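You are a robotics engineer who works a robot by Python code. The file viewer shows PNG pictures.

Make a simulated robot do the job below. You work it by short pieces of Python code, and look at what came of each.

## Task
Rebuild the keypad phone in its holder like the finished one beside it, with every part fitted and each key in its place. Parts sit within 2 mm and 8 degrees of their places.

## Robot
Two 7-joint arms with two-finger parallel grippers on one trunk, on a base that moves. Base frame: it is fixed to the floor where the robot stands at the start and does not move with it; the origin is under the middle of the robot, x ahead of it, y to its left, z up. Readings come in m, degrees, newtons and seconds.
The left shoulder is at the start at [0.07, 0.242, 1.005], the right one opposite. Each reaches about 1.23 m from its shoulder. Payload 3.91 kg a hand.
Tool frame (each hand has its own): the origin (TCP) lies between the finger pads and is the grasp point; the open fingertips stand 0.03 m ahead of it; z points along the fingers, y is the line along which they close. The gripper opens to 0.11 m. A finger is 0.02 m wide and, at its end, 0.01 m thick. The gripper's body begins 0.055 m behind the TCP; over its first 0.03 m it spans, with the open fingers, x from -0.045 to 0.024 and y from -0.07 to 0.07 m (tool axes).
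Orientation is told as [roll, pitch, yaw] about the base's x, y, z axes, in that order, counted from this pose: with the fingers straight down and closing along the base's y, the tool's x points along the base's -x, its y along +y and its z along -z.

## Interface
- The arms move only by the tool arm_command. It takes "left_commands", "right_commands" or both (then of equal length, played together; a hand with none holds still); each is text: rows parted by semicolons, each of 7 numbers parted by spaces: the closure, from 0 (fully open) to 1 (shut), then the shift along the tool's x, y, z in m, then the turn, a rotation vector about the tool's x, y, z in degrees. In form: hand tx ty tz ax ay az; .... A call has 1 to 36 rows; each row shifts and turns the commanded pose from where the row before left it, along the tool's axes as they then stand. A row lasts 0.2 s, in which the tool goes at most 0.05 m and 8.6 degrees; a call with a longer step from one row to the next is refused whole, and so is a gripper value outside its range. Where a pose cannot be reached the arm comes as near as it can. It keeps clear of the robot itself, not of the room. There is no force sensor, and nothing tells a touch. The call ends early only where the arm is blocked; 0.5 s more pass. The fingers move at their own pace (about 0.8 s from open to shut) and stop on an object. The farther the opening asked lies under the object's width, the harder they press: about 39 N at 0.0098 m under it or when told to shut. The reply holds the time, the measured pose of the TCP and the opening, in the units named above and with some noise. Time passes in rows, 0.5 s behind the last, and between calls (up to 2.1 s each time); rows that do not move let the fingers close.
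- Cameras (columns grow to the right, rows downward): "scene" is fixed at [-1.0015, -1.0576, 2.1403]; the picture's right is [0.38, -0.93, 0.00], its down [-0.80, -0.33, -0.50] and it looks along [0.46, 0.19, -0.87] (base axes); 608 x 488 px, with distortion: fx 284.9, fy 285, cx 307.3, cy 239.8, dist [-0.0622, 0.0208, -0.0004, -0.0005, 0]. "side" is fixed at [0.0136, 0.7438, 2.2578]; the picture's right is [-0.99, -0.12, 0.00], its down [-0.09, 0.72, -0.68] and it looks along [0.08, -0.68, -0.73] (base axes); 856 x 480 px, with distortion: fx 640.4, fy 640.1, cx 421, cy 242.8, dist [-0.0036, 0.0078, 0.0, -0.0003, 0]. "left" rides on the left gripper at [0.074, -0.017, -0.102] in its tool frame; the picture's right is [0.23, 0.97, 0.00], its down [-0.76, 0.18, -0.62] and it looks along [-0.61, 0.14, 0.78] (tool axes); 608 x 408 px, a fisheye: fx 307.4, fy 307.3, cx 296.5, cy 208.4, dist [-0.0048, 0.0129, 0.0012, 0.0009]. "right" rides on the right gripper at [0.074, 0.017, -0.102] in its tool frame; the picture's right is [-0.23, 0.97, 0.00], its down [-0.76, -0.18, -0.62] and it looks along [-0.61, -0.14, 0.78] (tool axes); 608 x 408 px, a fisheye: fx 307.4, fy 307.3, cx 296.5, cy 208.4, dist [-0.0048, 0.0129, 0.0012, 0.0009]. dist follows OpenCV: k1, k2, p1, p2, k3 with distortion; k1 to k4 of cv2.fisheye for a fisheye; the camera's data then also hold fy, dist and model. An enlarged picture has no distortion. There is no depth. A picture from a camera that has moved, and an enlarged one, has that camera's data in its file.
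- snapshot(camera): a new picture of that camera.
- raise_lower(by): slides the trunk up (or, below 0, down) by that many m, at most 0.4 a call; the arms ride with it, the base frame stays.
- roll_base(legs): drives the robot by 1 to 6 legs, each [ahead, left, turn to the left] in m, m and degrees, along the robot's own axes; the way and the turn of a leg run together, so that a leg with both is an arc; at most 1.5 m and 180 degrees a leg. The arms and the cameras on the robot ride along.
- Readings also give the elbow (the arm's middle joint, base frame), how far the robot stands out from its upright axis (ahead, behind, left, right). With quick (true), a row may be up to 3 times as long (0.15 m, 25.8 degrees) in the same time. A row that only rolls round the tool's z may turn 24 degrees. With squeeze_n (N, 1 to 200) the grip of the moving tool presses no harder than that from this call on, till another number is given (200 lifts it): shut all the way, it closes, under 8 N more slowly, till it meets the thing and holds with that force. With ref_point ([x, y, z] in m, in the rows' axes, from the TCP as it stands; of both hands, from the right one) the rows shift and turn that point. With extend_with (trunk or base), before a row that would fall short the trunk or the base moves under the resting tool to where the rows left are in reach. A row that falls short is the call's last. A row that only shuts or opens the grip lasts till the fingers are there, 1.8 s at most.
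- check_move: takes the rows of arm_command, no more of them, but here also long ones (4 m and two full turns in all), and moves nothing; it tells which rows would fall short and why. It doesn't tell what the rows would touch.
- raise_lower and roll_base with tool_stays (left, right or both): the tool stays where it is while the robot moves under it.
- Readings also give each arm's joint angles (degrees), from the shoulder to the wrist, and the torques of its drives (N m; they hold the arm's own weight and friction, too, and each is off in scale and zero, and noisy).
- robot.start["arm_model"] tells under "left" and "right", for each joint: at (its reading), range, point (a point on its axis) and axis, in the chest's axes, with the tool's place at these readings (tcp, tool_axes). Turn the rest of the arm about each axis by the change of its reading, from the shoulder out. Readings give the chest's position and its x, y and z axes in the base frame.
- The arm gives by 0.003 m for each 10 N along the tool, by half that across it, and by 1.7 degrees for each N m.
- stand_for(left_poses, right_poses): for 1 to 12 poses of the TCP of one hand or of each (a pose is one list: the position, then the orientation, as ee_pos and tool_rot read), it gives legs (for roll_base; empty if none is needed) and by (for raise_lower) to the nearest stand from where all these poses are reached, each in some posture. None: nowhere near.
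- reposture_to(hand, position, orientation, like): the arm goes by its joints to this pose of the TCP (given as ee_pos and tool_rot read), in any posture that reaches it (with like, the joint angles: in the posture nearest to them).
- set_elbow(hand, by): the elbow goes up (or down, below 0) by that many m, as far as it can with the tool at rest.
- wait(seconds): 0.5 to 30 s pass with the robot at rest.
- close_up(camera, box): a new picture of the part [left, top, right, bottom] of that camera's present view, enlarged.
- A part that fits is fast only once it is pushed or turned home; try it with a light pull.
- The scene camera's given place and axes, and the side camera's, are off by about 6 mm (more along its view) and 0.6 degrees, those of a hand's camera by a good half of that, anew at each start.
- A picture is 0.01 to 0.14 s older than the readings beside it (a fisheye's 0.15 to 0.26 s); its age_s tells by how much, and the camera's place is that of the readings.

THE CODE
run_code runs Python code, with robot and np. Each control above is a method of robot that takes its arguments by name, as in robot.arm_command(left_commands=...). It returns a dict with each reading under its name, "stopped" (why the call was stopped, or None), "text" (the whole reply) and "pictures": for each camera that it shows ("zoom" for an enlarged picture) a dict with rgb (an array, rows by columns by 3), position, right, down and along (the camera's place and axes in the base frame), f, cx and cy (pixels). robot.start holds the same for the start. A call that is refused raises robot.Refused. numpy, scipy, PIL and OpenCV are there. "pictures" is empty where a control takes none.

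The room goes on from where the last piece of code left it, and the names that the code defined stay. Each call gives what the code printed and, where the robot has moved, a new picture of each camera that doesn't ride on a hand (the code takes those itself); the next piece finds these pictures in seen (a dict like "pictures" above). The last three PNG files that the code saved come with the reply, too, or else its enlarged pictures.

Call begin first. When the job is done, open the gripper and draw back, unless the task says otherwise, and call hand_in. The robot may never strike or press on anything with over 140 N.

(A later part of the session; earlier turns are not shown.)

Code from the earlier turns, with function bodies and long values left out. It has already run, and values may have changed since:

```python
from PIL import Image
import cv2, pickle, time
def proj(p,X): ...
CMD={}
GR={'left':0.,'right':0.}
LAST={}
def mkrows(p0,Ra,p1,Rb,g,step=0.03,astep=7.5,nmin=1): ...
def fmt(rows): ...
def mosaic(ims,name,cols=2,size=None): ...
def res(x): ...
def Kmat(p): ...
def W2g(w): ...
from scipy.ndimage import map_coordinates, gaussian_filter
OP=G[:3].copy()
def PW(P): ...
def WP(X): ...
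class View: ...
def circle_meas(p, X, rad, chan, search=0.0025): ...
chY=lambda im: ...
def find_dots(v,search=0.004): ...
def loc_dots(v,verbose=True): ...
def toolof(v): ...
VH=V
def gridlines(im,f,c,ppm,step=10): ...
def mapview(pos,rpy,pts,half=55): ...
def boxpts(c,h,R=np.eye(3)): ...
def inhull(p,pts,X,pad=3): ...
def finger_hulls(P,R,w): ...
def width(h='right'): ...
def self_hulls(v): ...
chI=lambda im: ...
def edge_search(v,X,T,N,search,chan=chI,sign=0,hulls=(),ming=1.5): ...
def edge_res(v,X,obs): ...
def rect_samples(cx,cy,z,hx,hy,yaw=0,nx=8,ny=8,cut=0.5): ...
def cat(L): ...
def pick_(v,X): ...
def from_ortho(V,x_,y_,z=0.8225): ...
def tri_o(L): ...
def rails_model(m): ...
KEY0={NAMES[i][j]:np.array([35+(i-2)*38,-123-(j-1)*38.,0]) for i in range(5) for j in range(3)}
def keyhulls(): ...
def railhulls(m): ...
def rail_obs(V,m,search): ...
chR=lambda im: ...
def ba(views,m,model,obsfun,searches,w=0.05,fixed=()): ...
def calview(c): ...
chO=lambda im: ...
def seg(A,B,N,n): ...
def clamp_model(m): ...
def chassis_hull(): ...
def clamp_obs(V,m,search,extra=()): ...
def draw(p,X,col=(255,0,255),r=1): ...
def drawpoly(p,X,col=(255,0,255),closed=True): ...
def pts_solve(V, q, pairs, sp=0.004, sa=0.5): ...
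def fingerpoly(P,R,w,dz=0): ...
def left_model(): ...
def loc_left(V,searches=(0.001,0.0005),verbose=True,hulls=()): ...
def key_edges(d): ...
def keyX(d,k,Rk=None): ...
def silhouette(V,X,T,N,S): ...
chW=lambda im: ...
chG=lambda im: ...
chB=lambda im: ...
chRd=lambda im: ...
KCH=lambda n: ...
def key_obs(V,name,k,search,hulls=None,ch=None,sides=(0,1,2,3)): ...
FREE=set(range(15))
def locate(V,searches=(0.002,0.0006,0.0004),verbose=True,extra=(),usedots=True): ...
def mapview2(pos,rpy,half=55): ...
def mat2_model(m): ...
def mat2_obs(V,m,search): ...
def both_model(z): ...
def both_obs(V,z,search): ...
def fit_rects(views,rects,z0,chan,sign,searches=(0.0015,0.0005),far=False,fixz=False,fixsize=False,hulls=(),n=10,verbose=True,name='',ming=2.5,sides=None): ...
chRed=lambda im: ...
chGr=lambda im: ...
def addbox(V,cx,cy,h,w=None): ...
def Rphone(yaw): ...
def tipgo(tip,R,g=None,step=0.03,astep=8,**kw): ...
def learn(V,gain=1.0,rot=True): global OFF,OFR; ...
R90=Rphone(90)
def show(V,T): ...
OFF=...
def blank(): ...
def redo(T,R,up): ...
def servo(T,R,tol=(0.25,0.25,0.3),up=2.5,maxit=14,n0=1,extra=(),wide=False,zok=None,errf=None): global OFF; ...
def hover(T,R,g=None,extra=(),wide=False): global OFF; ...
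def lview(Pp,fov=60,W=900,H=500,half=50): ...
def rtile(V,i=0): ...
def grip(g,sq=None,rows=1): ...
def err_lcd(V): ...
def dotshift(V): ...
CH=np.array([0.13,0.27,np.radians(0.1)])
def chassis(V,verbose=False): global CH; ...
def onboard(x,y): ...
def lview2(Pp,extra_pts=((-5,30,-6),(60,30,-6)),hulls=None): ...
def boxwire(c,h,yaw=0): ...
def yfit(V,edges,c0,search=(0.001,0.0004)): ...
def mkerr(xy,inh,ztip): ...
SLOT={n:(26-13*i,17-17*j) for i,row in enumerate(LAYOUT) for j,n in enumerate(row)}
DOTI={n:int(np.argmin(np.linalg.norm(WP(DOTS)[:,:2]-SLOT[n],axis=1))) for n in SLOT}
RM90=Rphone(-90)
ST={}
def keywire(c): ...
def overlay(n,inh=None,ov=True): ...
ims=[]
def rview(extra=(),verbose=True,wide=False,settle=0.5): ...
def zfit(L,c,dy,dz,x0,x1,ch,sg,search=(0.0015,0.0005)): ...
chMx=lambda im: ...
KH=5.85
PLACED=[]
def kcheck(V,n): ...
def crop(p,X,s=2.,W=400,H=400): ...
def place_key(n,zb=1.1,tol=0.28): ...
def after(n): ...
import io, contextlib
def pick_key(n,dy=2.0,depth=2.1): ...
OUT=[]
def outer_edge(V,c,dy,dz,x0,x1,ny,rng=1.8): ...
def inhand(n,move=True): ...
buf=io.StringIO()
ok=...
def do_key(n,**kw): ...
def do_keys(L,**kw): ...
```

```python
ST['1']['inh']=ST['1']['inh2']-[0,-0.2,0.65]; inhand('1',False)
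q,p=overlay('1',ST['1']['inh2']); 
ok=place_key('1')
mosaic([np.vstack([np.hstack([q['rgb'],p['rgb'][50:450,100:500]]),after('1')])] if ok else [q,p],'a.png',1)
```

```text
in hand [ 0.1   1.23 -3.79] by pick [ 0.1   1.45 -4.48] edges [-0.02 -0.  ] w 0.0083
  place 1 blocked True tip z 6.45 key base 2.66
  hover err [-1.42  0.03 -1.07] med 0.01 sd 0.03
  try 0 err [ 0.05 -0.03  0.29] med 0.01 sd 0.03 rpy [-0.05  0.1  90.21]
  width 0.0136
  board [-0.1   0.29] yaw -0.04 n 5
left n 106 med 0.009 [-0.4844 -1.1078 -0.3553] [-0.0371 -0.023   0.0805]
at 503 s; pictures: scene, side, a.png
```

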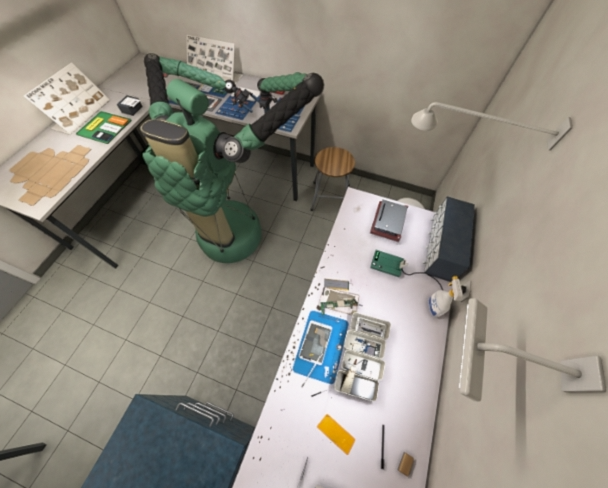

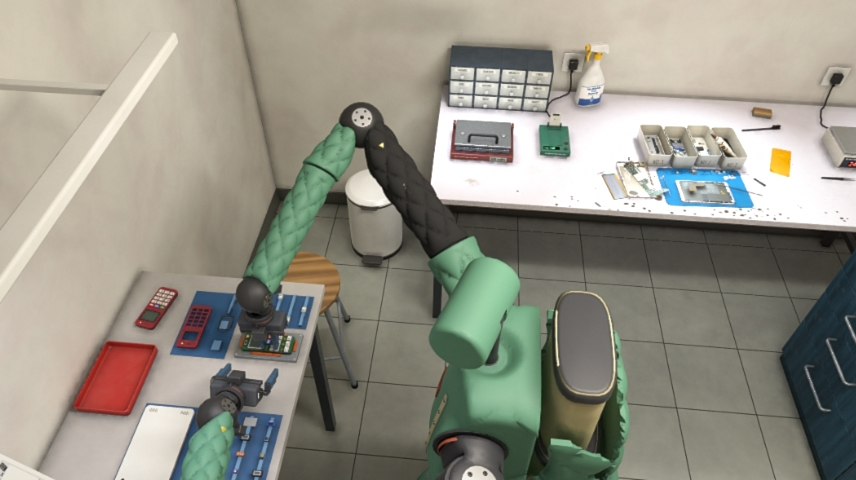

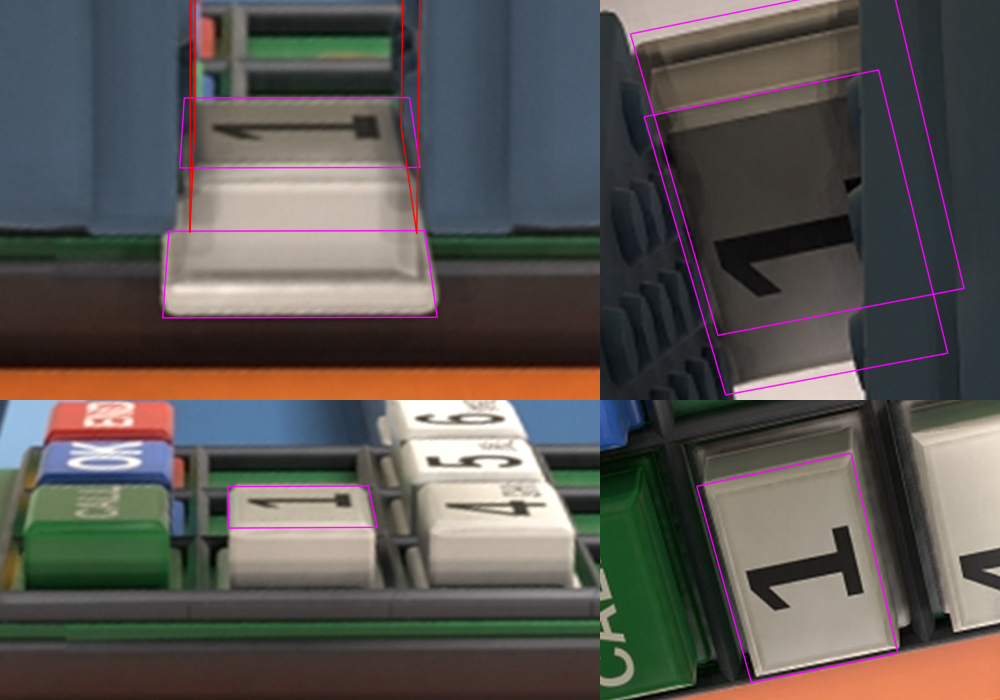

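```python
_inh=inhand
def inhand2(n,move=True):
    s=ST[n]; keep=s['inh'].copy(); i1=_inh(n,move)
    if np.isfinite(i1).all():
        s['inh']=i1-[0,-0.2,0.65]
        with contextlib.redirect_stdout(io.StringIO()): i1=_inh(n,False)
    s['inh']=keep; return i1
def do_key(n,**kw):
    buf=io.StringIO(); ok=False; t=time.time()
    try:
        with contextlib.redirect_stdout(buf):
            pick_key(n,**kw); inh=inhand2(n)
            good=np.isfinite(inh).all() and abs(inh[1]-ST[n]['inh'][1])<1.5 and abs(inh[2]-ST[n]['inh'][2]-0.6)<1.0 and 0.0075<ST[n]['Vh'].r['right_width']<0.0102 and abs(np.diff(ST[n]['dy'])[0])<0.25
            if good: ok=place_key(n)
    finally:
        lines=buf.getvalue().splitlines()
        if ok:
            tr=[i for i,l in enumerate(lines) if 'try' in l]
            print(n,'tries',len(tr),'%.0fs'%(time.time()-t)); print('\n'.join([l for l in lines if 'in hand' in l or 'place' in l or 'STOP' in l]+[lines[tr[-1]]]+[l for l in lines if 'board' in l]))
        else: print(n,'\n'.join(lines))
    if 'inh2' in ST[n]:
        q,p=overlay(n,np.nan_to_num(ST[n]['inh2'])); a=np.hstack([cv2.resize(q['rgb'],(330,220),interpolation=cv2.INTER_AREA),cv2.resize(p['rgb'],(264,220),interpolation=cv2.INTER_AREA)])
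        OUT.append(np.hstack([a,cv2.resize(after(n),(733,220),interpolation=cv2.INTER_AREA)]) if ok else a)
    return ok
def chkflip(n):
    p0,Ra=CMD['right']; rows=[]; k=KEY0[n]
    for T,R in [((k[0],k[1],40),R90),((k[0],k[1],40),Rphone(0)),((k[0],k[1],40),RM90),((k[0],k[1]+2,-5),RM90)]:
        p1=PW(T)-R@[0,0,0.03]+OFF; rows+=mkrows(p0,Ra,p1,R,GR['right'],0.05,20); p0,Ra=p1,R
    return robot.check_move(right_commands=fmt(rows))['text']
cs=[chkflip(n) for n in '783']; print(cs)
if 'every row' in cs[0]: do_keys(['7'],depth=1.5); print(ST['7']['V1'].r['right_joint angles'])
```

```text
['every row is in reach', 'every row is in reach', 'every row is in reach']
7 tries 12 220s
  in hand [ 0.1   2.21 -4.41] by pick [ 0.1   2.55 -4.76] edges [ 0.02 -0.  ] w 0.0081
  place 7 blocked True tip z 6.45 key base 2.04
  try 7 err [ 0.09 -0.14  0.15] med 0.01 sd 0.05 rpy [-0.14 -0.24 89.72]
  board [ 0.23 -0.26] yaw 0.12 n 4
[-44.7, 137.5, 33.6, 112.0, 114.3, -60.3, 134.8]
at 542 s; pictures: scene, side, a.png
```

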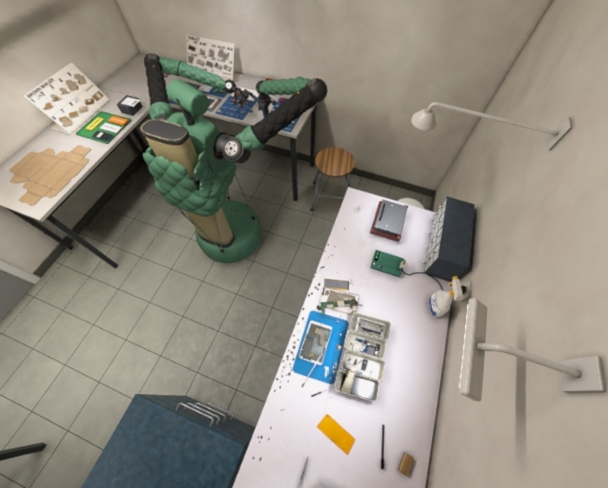

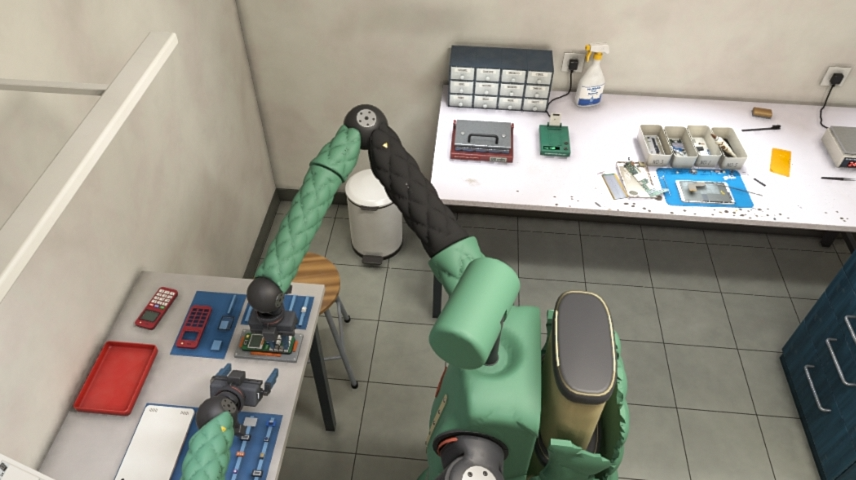

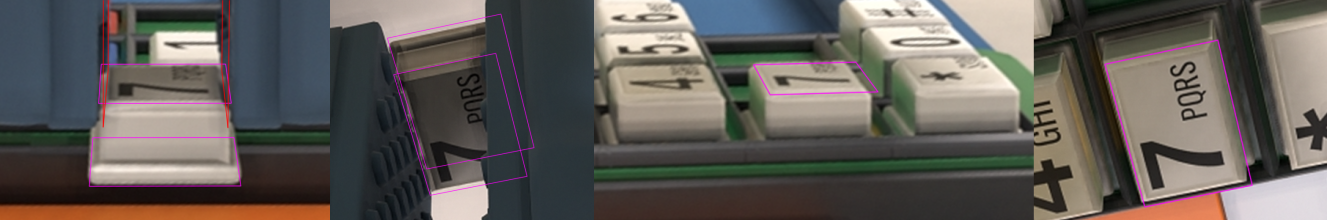

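```python
BE=np.array([-39.6,-26.6,95.6])
def board_model(s,be=None):
    be=BE if be is None else be
    X,T,N=cat([seg((be[0],-17,-0.15),(be[0],17,-0.15),(-1,0,0),20),seg((35,be[1],-0.15),(85,be[1],-0.15),(0,-1,0),25),seg((be[2],-17,-0.15),(be[2],17,-0.15),(1,0,0),20),seg((-30,be[1],-0.15),(30,be[1],-0.15),(0,-1,0),25)])
    Pp=WP(X); Pp=Pp+np.c_[s[0]-s[2]*Pp[:,1],s[1]+s[2]*Pp[:,0],0*Pp[:,0]]; return PW(Pp),T,N
def board_edges(V,s,search=0.0007):
    X,T,N=board_model(s); o=edge_search(V,X,T,N,search,chGr,-1,self_hulls(V)+[PW(boxpts(V.tip+[0,2,-1],[6.5,8.5,4.5]))],ming=3)
    r0=edge_res(V,X,o); r1=edge_res(V,X+N*1e-4,o); d=-r0/((r1-r0)/0.1); k=o[:,0].astype(int)
    return [ (np.round(np.median(d[(k>=a)&(k<b)]),2),np.round(np.std(d[(k>=a)&(k<b)]),2),int(((k>=a)&(k<b)).sum())) if ((k>=a)&(k<b)).sum()>2 else None for a,b in[(0,20),(20,45),(45,65),(65,90)]]
keepCH=CH.copy(); keepF=set(FREE)
for n in ['CALL','4','*','OK','5','0','END','6','#','1','7']:
    V=ST[n]['Vp']; FREE=set(range(15))-{DOTI[m] for m in PLACED[:PLACED.index(n)+1]}; s=chassis(V)
    print(n,np.round(s[:2],2),round(np.degrees(s[2]),2),[None if b is None else tuple(map(float,b)) for b in board_edges(V,s)])
CH=keepCH; FREE=keepF
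```

```text
CALL [-0.09  0.23] 0.18 [(-0.11, 0.02, 20.0), (0.17, 0.05, 25.0), (0.29, 0.01, 16.0), (0.1, 0.07, 25.0)]
4 [0.11 0.42] 0.06 [(0.54, 0.21, 20.0), (0.22, 0.05, 25.0), (0.4, 0.03, 13.0), (0.18, 0.05, 25.0)]
* [-0.06  0.4 ] 0.01 [(-0.08, 0.0, 13.0), (0.18, 0.04, 25.0), (-0.0, 0.01, 10.0), (0.14, 0.03, 25.0)]
OK [-0.07  0.36] 0.09 [(-0.03, 0.02, 20.0), (0.3, 0.06, 25.0), (0.3, 0.02, 7.0), (0.19, 0.09, 25.0)]
5 [-0.14  0.42] 0.09 [(0.52, 0.13, 18.0), (0.3, 0.05, 25.0), (0.41, 0.0, 4.0), (0.27, 0.06, 25.0)]
0 [-0.18  0.38] 0.03 [(-0.1, 0.0, 3.0), (0.21, 0.03, 25.0), None, (0.21, 0.06, 25.0)]
END [0.36 0.36] 0.06 [(0.09, 0.01, 11.0), (0.33, 0.04, 20.0), None, (0.24, 0.1, 18.0)]
6 [0.34 0.39] 0.05 [(0.43, 0.01, 7.0), (0.28, 0.04, 25.0), None, (0.36, 0.07, 11.0)]
# [0.34 0.39] 0.05 [None, (0.29, 0.03, 14.0), None, (0.26, 0.07, 18.0)]
1 [0.12 0.31] -0.09 [(0.25, 0.12, 20.0), (0.18, 0.04, 25.0), (0.05, 0.01, 16.0), (0.14, 0.05, 25.0)]
7 [ 0.18 -0.36] 0.15 [(-0.06, 0.18, 18.0), (0.19, 0.04, 25.0), (0.43, 0.02, 12.0), (0.19, 0.05, 25.0)]
at 542 s; pictures: none, as the robot has not moved
```

```python
BE[1]=-26.82
ZB=6.75
def place_key(n,zb=1.1,tol=0.28):
    inh=ST[n]['inh2']; x_,y_=SLOT[n]; zt=ZB
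    T=np.array([*(onboard(x_,y_)-inh[:2]),zt]); print('  place',n,'tip z %.2f key base %.2f'%(zt,zt+inh[2]))
    cur=WP(CMD['right'][0])-[0,0,30]
    tipgo((cur[0],cur[1],20),R90); tipgo((T[0],T[1],20),R90); hover(np.r_[T[:2],zt+5],R90); hover(np.r_[T[:2],zt+2],R90)
    tl=(0.2,0.2,0.4)
    V=servo(T,R90,tol=tl,errf=mkerr((x_,y_),inh,zt),up=2.2,maxit=24,n0=2); e=mkerr((x_,y_),inh,zt)(V); ST[n]['Vp']=V
    print('  board edges',[None if b is None else float(b[0]) for b in board_edges(V,CH)])
    if (np.abs(e)>np.array(tl)+0.02).any(): print('NOT released'); return False
    grip(W2g(0.0135)); tipgo(T+[0,0,6],R90,step=0.004); PLACED.append(n); FREE.discard(DOTI[n])
    tipgo(T+[0,7,14],R90,g=W2g(0.024)); V=rview(verbose=False); chassis(V,True); ST[n]['Va']=V
    c=np.r_[onboard(x_,y_),-0.15]; L=lview2(c+[0,0,3],hulls=finger_hulls(V.P,V.Rt,0.024)+[PW(boxpts([0,0,3],[34,26,3.5]))]); ST[n]['La']=L
    return True
do_keys(['2','8','3'],depth=1.7)
```

```text
2 tries 2 106s
  in hand [ 0.1   2.48 -3.72] by pick [ 0.1   2.03 -4.26] edges [-0.1  -0.12] w 0.0085
  place 2 tip z 6.75 key base 3.01
  try 0 err [-0.15  0.07  0.01] med 0.01 sd 0.03 rpy [-0.01 -0.11 89.96]
  board edges [0.28, 0.08, 0.37, 0.09]
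  board [ 0.14 -0.28] yaw 0.19 n 3
8 tries 2 102s
  in hand [ 0.1   1.68 -3.82] by pick [ 0.1   1.92 -4.33] edges [ 0.02 -0.  ] w 0.0085
  place 8 tip z 6.75 key base 2.93
  try 0 err [-0.13 -0.16 -0.22] med 0.02 sd 0.05 rpy [-0.03 -0.13 89.86]
  board edges [-0.08, -0.05, 0.14, -0.01]
  board [ 0.2  -0.19] yaw 0.11 n 2
3 tries 6 144s
  in hand [ 0.1   1.91 -3.28] by pick [ 0.1   2.07 -4.13] edges [ 0.02 -0.02] w 0.0083
  place 3 tip z 6.75 key base 3.47
  try 3 err [-0.11 -0.07  0.13] med 0.02 sd 0.04 rpy [ 0.12 -0.17 90.1 ]
  board edges [0.3, 0.08, None, 0.07]
  board [ 0.3 -0.1] yaw 0.11 n 1
at 622 s; pictures: scene, side, a.png
```

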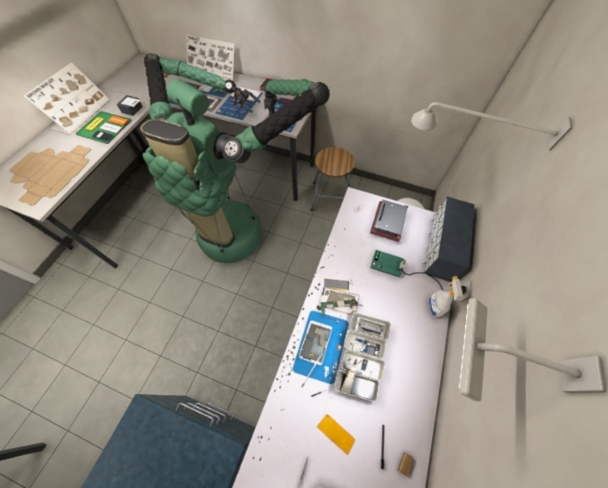

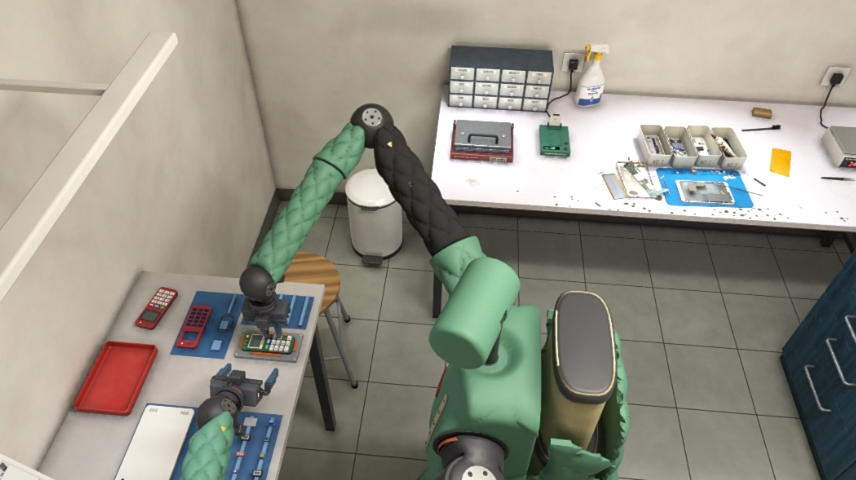

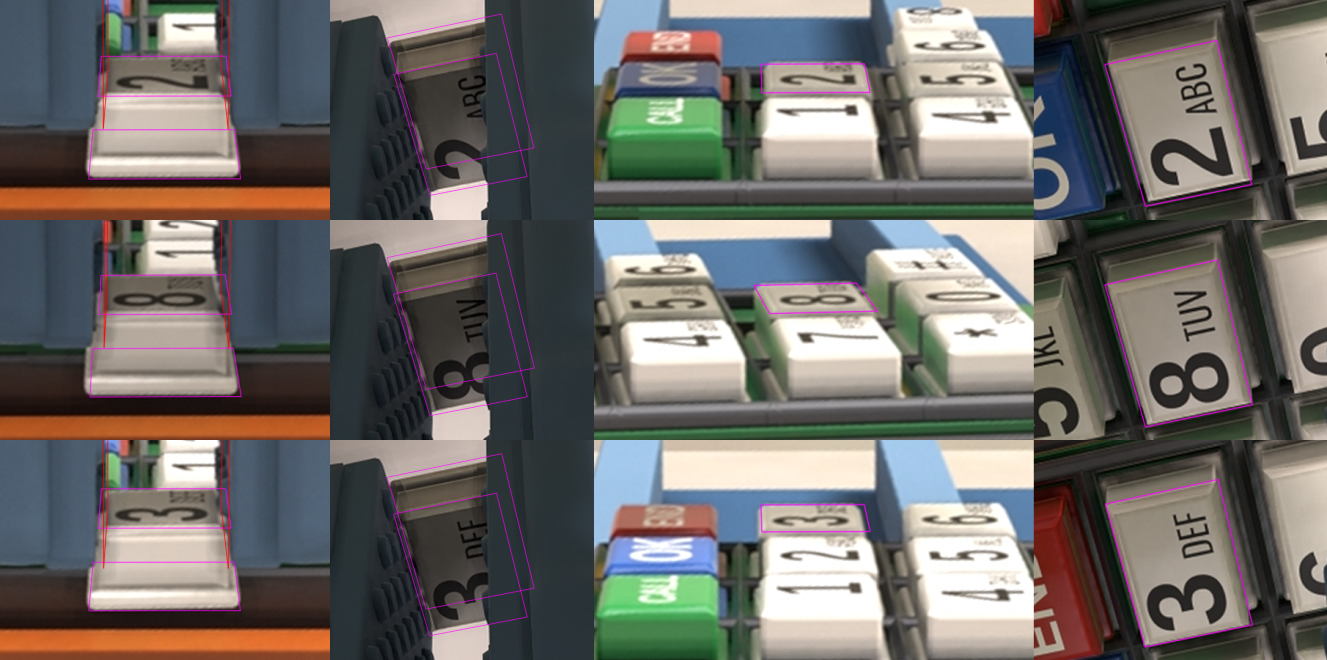

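```python
do_keys(['9'],depth=1.7)
def survey(tip=(25,25,60),R=None,g=0):
    tipgo(tip,R90 if R is None else R,g=g); V=View('right',0.6)
    for P_ in [(0,0,3),(-25,15,3),(-25,-15,3),(20,15,3),(20,-15,3),(55,0,3),(85,0,3),(-40,-30,0),(60,-35,0),(60,35,0)]: V.add(PW(P_),50)
    addbox(V,304,130,130,230); locate(V,usedots=False); return V
if '9' in PLACED:
    VS=survey((25,45,70)); im,f=VS.ortho(PW((28,0,0)),OP[2]+0.00585,(0.075,0.036),9); Image.fromarray(gridlines(im,f,(28,0),9)).save('b.png')
```

```text
9 tries 4 121s
  in hand [ 0.1   2.5  -3.32] by pick [ 0.1   1.64 -4.19] edges [-0.18 -0.2 ] w 0.0087
  place 9 tip z 6.75 key base 3.39
  try 0 err [-0.14  0.05 -0.22] med 0.02 sd 0.05 rpy [-0.21 -0.05 90.2 ]
  board edges [0.25, 0.12, None, 0.09]
loc dots 0 edges [212, 122, 77] med 0.048 shift [-1.6  -0.79 -0.49] [ 0.13 -0.18 -0.01] tip [24.7  46.01 70.15] sd [0.03 0.03 0.05] rpy [-0.05 -0.19 90.23]
at 648 s; pictures: scene, side, a.png, b.png
```

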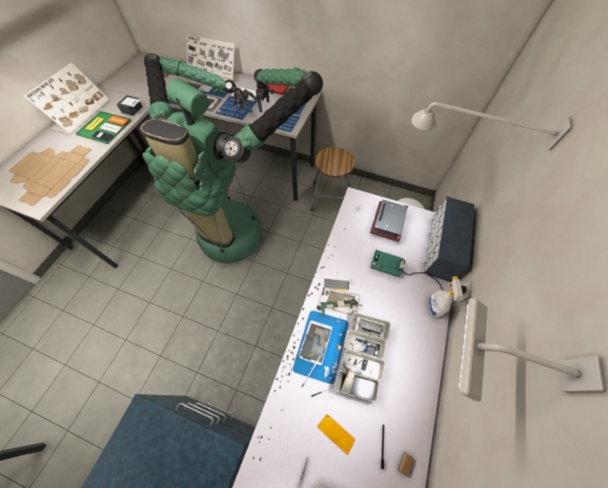

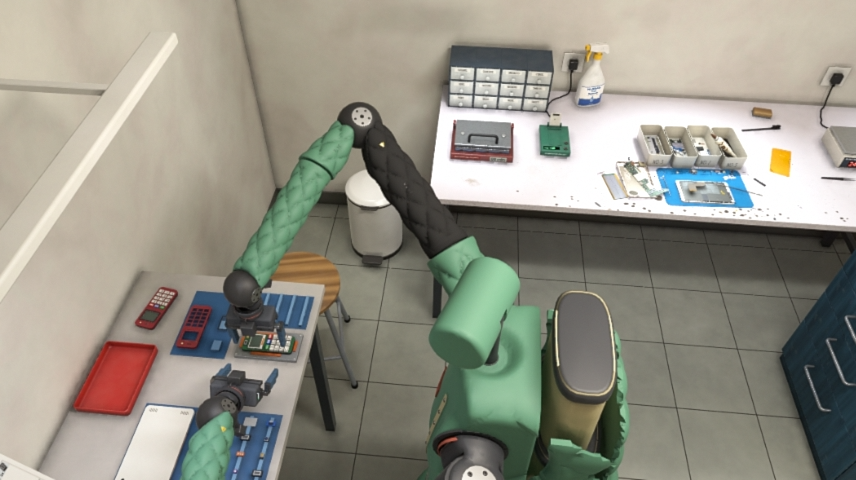

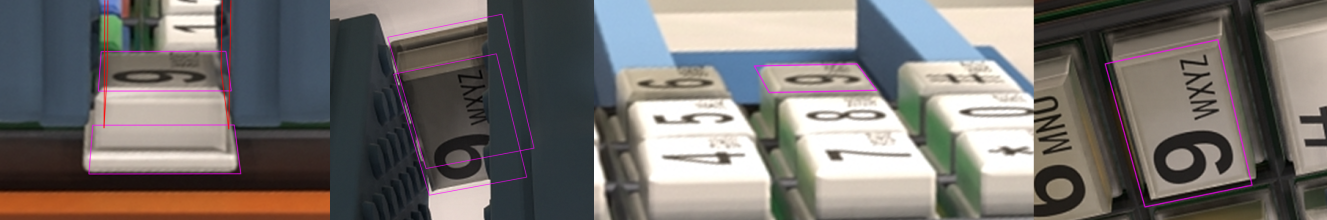

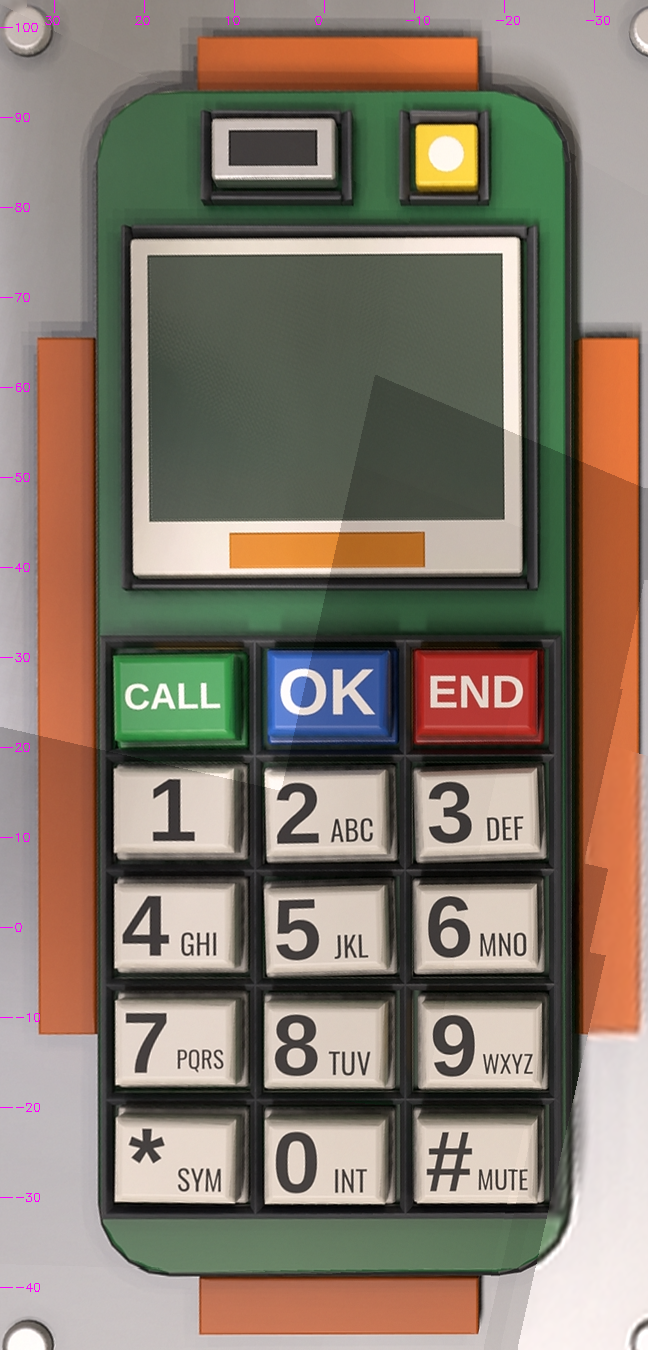

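```python
def press(xy,ztop,over=3.0,R=None,look=False):
    R=R90 if R is None else R
    tipgo((*xy,ztop+12),R,g=W2g(0.002)); V=hover(np.r_[xy,ztop+4],R)
    tipgo((*xy,ztop+0.3),R,step=0.002); r=tipgo((*xy,ztop-over),R,step=0.001,hold=2)
    V=rview(verbose=False,settle=0.5); print('  pressed at',xy,'tip',np.round(V.tip,2),'cmd z',round(ztop-over,2),'force ~%.0f N'%((V.tip[2]-ztop+over)/0.3))
    im=lview(np.r_[xy,ztop],50,600,250)['rgb'] if look else None
    tipgo((*xy,ztop+3),R,step=0.002); tipgo((*xy,ztop+12),R); return im
A=lview((70,0,3),80,1200,300)
tipgo((59,0,40),R90,g=W2g(0.002))
i1=press((57,0),3.2,look=True); i2=press((89,7),3.1,look=True); i3=press((89,-14),3.1,look=True)
tipgo((70,-10,35),R90,g=W2g(0.03)); robot.wait(seconds=0.5)
B=lview((70,0,3),80,1200,300)
mosaic([A,np.hstack([i1,i2]),B],'a.png',1)
```

```text
hover err [-0.52  0.28  0.69] med 0.06 sd 0.03
  pressed at (57, 0) tip [56.78  0.48  3.58] cmd z 0.2 force ~11 N
  hover err [-0.89  0.66 -0.22] med 0.02 sd 0.03
  pressed at (89, 7) tip [88.97  7.13  3.51] cmd z 0.1 force ~11 N
  hover err [ 0.01  0.72 -0.19] med 0.02 sd 0.03
  pressed at (89, -14) tip [ 89.27 -14.25   3.44] cmd z 0.1 force ~11 N
at 673 s; pictures: scene, side, a.png
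```

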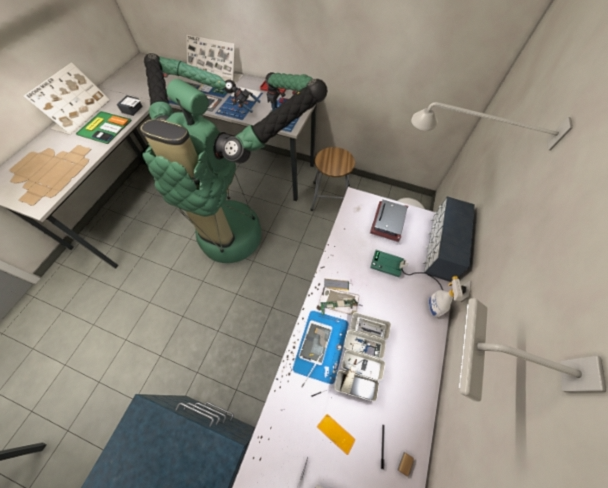

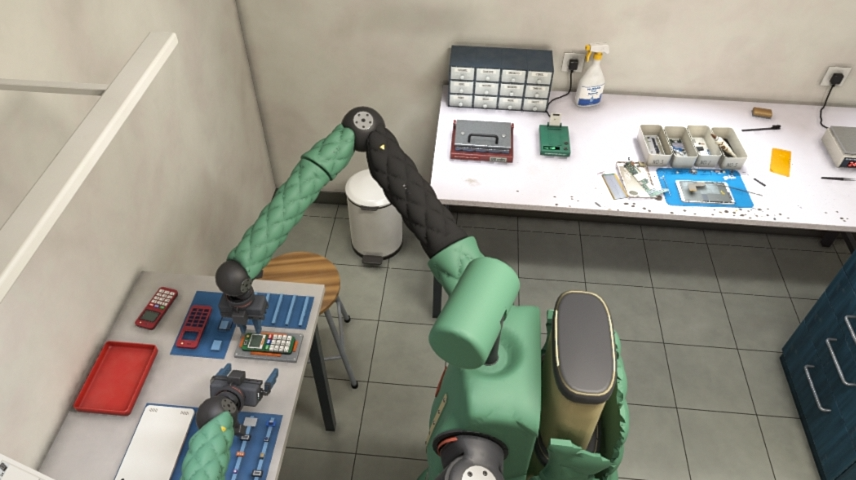

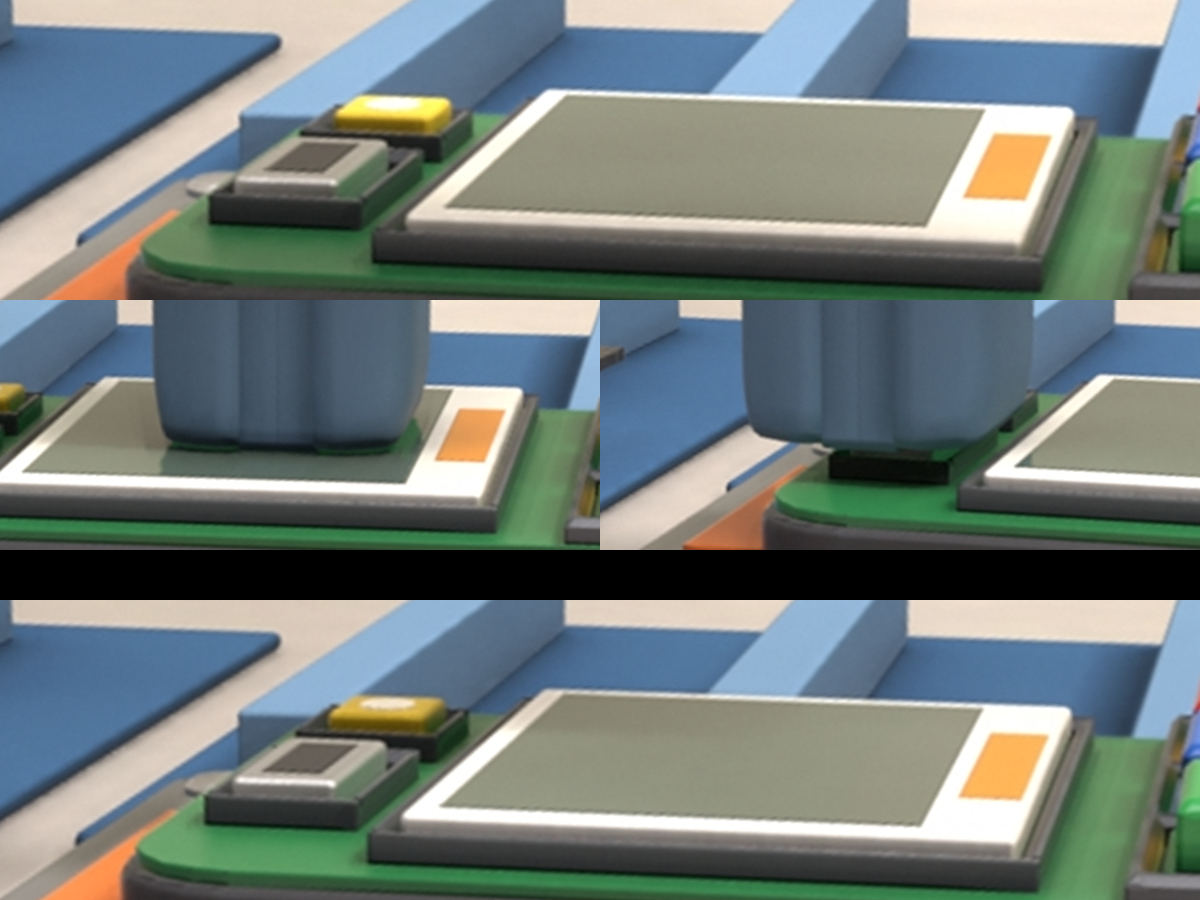

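```python
A=lview((240,0,-14),90,1200,400); B=lview((235,-85,-14),90,1200,400); C=lview((340,-100,-10),130,1200,400)
mosaic([A,B,C],'a.png',1)
MV3=[]
for tip,yaw in [((300,-90,70),0),((330,-60,70),90)]:
    tipgo((150,-40,70),R90,g=0) if not MV3 else None
    tipgo(tip,Rphone(yaw),astep=12); V=View('right',0.6)
    for P_ in [(340,-50,-5),(340,-95,-5),(340,-140,-5),(250,10,-10),(250,-40,-10),(250,-95,-10),(280,-150,-20)]: V.add(PW(P_),55)
    addbox(V,304,130,130,260); locate(V,usedots=False); MV3.append(V)
ims=[V.ortho(PW((305,-65,0)),OP[2]-0.006,(0.09,0.115),3.2)[0] for V in MV3]
mosaic([gridlines(i,None,(305,-65),3.2,20) for i in ims],'b.png',2)
```

```text
Traceback (most recent call last):
  File "code58", line 7, in <module>
    tipgo(tip,Rphone(yaw),astep=12); V=View('right',0.6)
    ~~~~~^^^^^^^^^^^^^^^^^^^^^^^^^^
  File "code30", line 13, in tipgo
    return go('right',PW(tip)-R@[0,0,0.03]+OFF,R=OFR@R,g=g,step=step,astep=astep,verbose=False,**kw)
  File "code4", line 27, in go
    r=send(h,rows,**kw)
  File "code4", line 18, in send
    r=robot.arm_command(**{h+'_commands':fmt(rows[i:i+36])},**kw); LAST=r
Refused: row 1 steps farther than a row can; nothing moved
at 674 s; pictures: scene, side, a.png
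```

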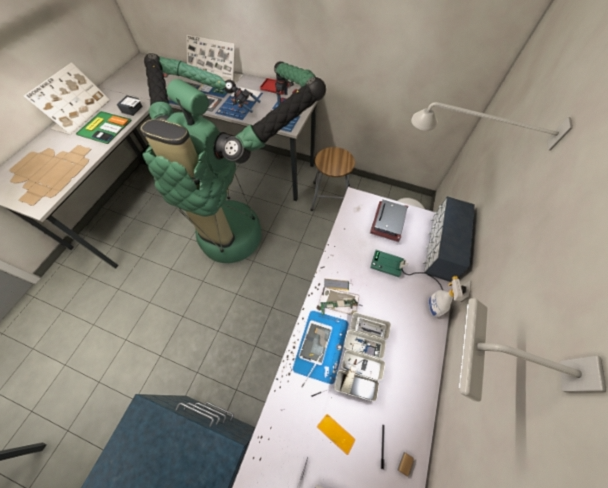

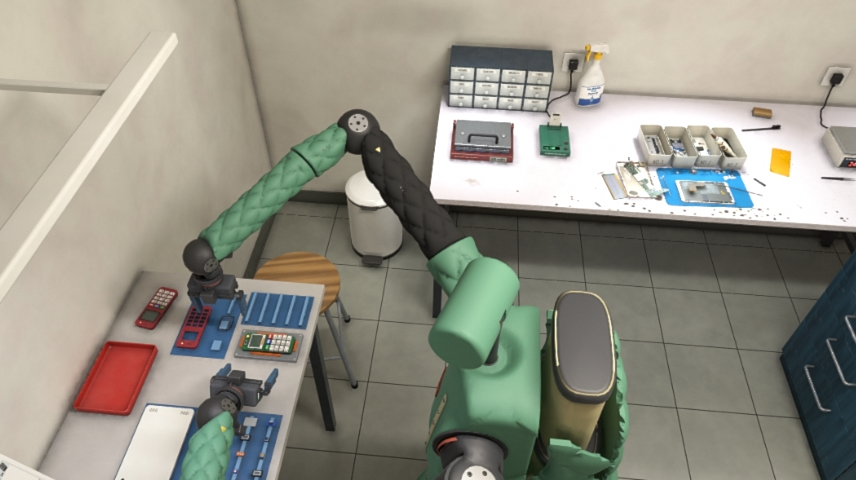

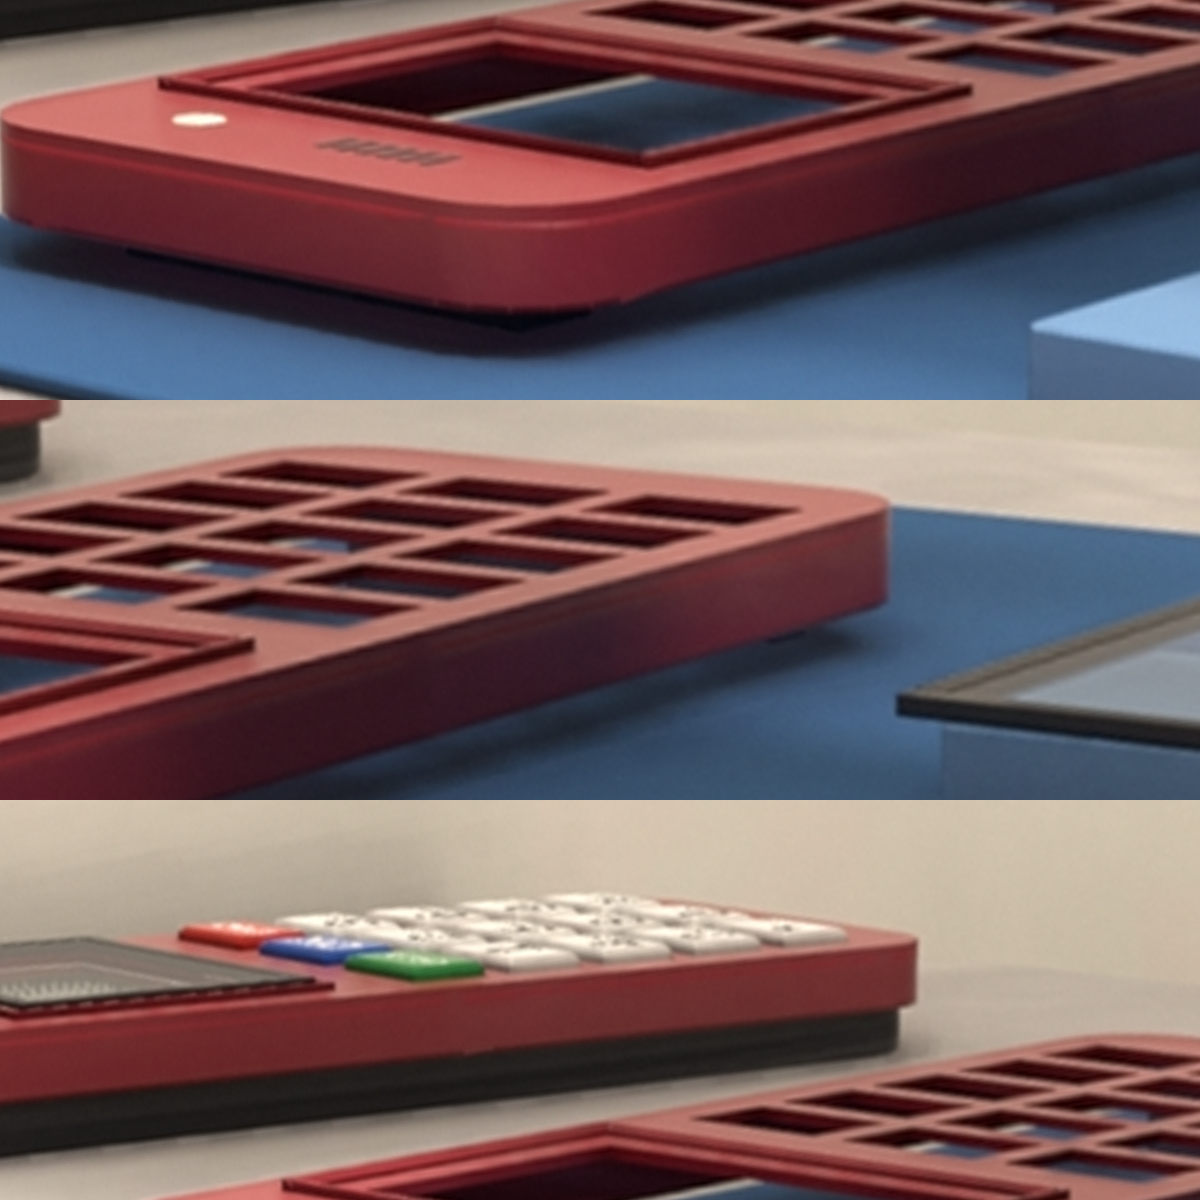

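```python
MV3=[]
for tip,yaw in [((290,-90,70),0),((310,-70,70),90)]:
    tipgo(tip,Rphone(yaw),astep=8); V=View('right',0.6)
    for P_ in [(340,-50,-5),(340,-95,-5),(340,-140,-5),(250,10,-10),(250,-40,-10),(250,-95,-10),(280,-150,-20)]: V.add(PW(P_),55)
    addbox(V,304,130,130,260); locate(V,usedots=False); MV3.append(V)
ims=[V.ortho(PW((305,-65,0)),OP[2]-0.006,(0.09,0.115),3.2)[0] for V in MV3]
mosaic([gridlines(i,None,(305,-65),3.2,20) for i in ims],'b.png',2)
V=MV3[0]; im,f=V.ortho(PW((345,-75,0)),OP[2]-0.006,(0.045,0.075),9); Image.fromarray(im).save('a.png')
```

```text
loc dots 0 edges [39] med 0.039 shift [2.94 3.15 3.46] [ 0.02  0.01 -0.25] tip [291.95 -87.11  73.9 ] sd [0.29 0.53 0.82] rpy [-0.16 -0.24 -0.24]
loc dots 0 edges [151, 33, 187] med 0.056 shift [ 0.08  1.06 -0.74] [ 0.07  0.11 -0.  ] tip [310.   -68.51  70.15] sd [0.02 0.04 0.03] rpy [ 0.01 -0.09 89.93]
at 681 s; pictures: scene, side, b.png, a.png
```

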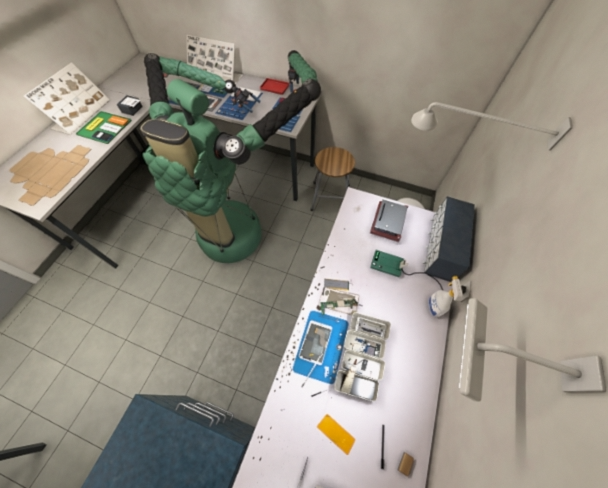

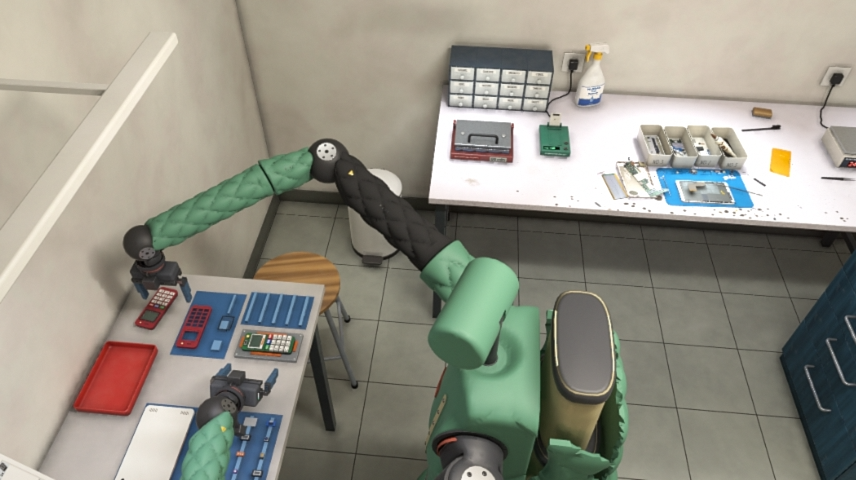

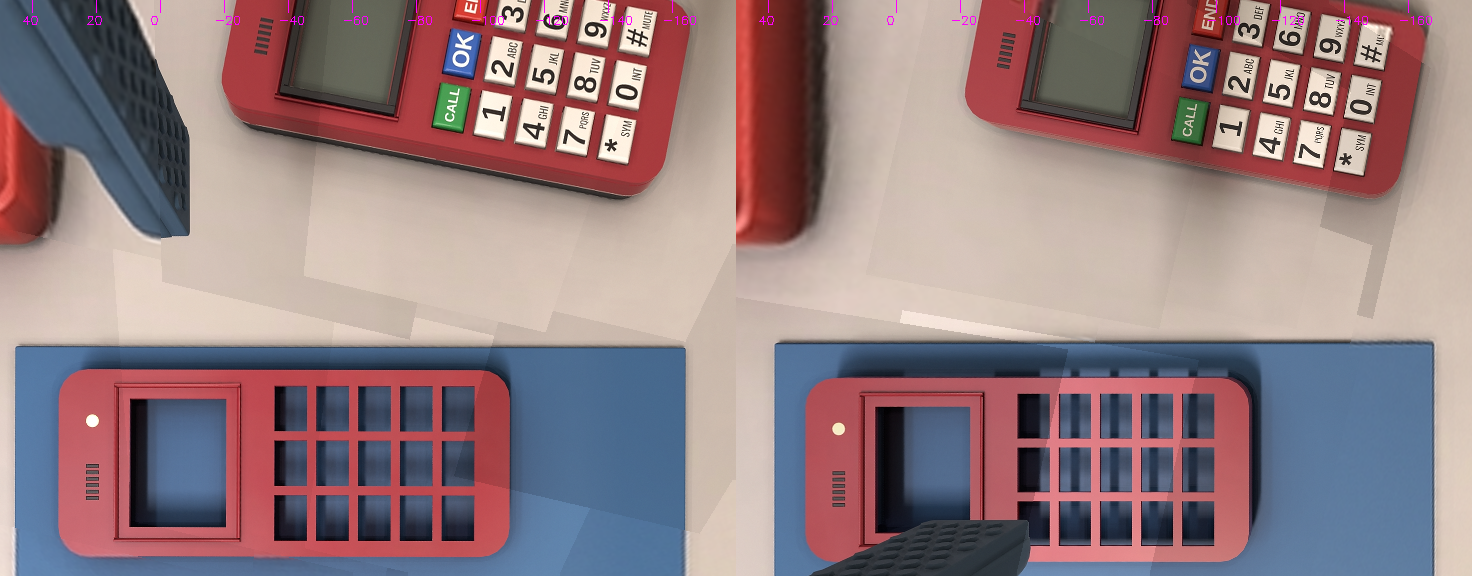

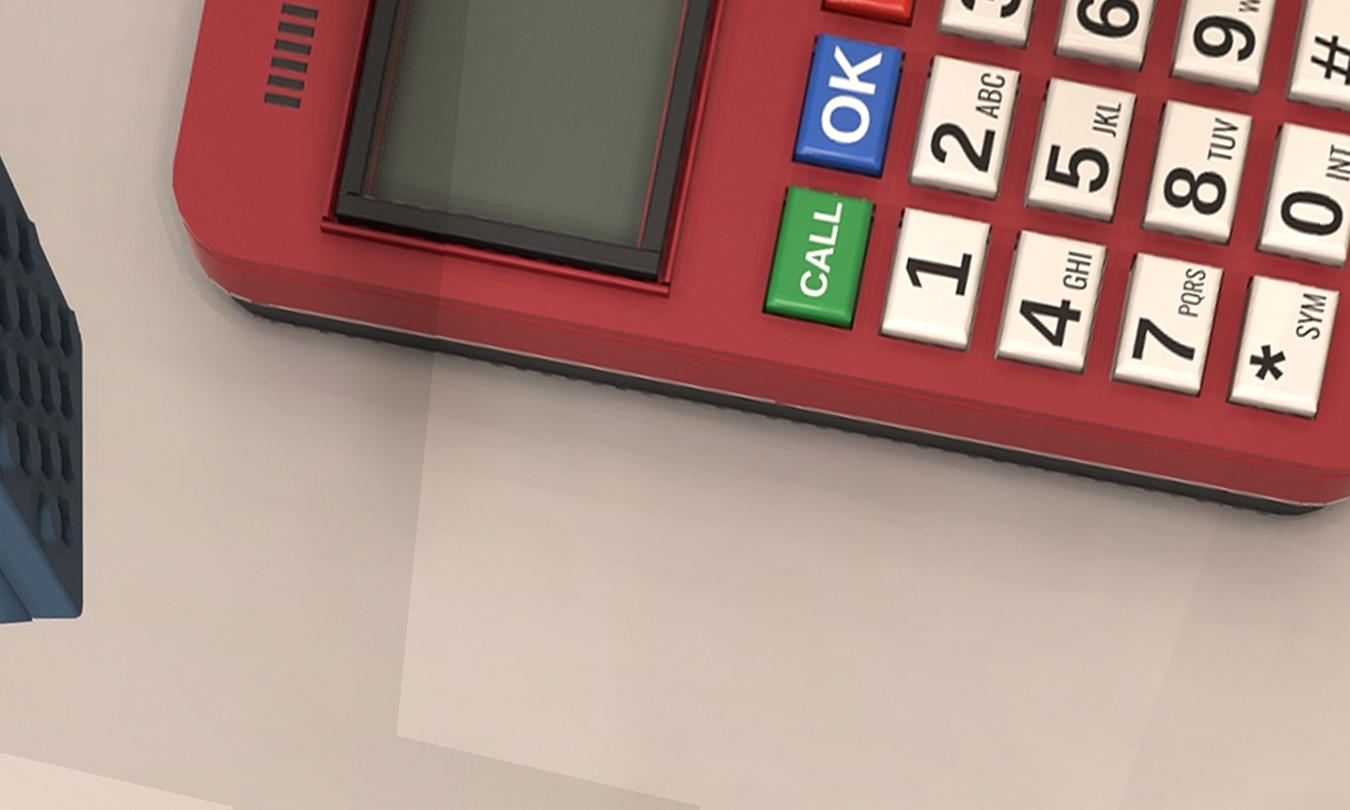

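```python
tipgo((200,-40,70),R90)
VS=survey((28,55,65))
print('camera at',WP(VS.pos))
z=fit_rects([VS],[(0,0,67.6,26.82)],(28,0,-0.15,0),chGr,-1,fixz=True,name='board',searches=(0.001,0.0005),n=16)
z=fit_rects([VS],[(0,0,33.1,26.1)],(0,0,1.0,0),chGr,1,fixz=True,name='keypad ribs',searches=(0.001,0.0005),n=16)
z=fit_rects([VS],[(0,0,20.6,23.6)],(59,0,1.0,0),chGr,1,fixz=True,name='lcd ribs',searches=(0.001,0.0005),n=16)
z=fit_rects([VH],[(0,0,20.6,23.6)],(59,0,1.0,0),chGr,1,fixz=True,name='lcd ribs at start',searches=(0.001,0.0005),n=16)
z=fit_rects([VH],[(0,0,67.6,26.82)],(28,0,-0.15,0),chGr,-1,fixz=True,name='board at start',searches=(0.001,0.0005),n=16)
im,f=VS.ortho(PW((0,0,0)),OP[2]+0.00585,(0.036,0.03),14); im=im.copy()
for n,(x_,y_) in SLOT.items():
    u=int((30-y_)*14);v=int((36-x_)*14); cv2.rectangle(im,(u-int(7.1*14),v-int(5.1*14)),(u+int(7.1*14),v+int(5.1*14)),(255,0,255),1)
Image.fromarray(im).save('a.png')
```

```text
loc dots 0 edges [161, 122, 74] med 0.069 shift [-2.11 -0.55  0.35] [ 0.1  -0.3  -0.02] tip [27.41 56.24 66.05] sd [0.03 0.04 0.04] rpy [-0.38 -0.08 89.91]
camera at [  8.586  -16.0862 195.0594]
board c [27.82  0.04 -0.15] yaw 0.11 half [67.83 27.15] n [59] med 0.026
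keypad ribs c [-0.07  0.29  1.  ] yaw 0.13 half [33.18 26.03] n [60] med 0.009
lcd ribs c [59.12  0.27  1.  ] yaw 0.09 half [20.77 23.71] n [64] med 0.009
lcd ribs at start c [59.23  0.25  1.  ] yaw -0.05 half [20.64 23.72] n [64] med 0.015
board at start c [27.98  0.   -0.15] yaw 0.00 half [67.63 26.76] n [61] med 0.019
at 685 s; pictures: scene, side, a.png
```

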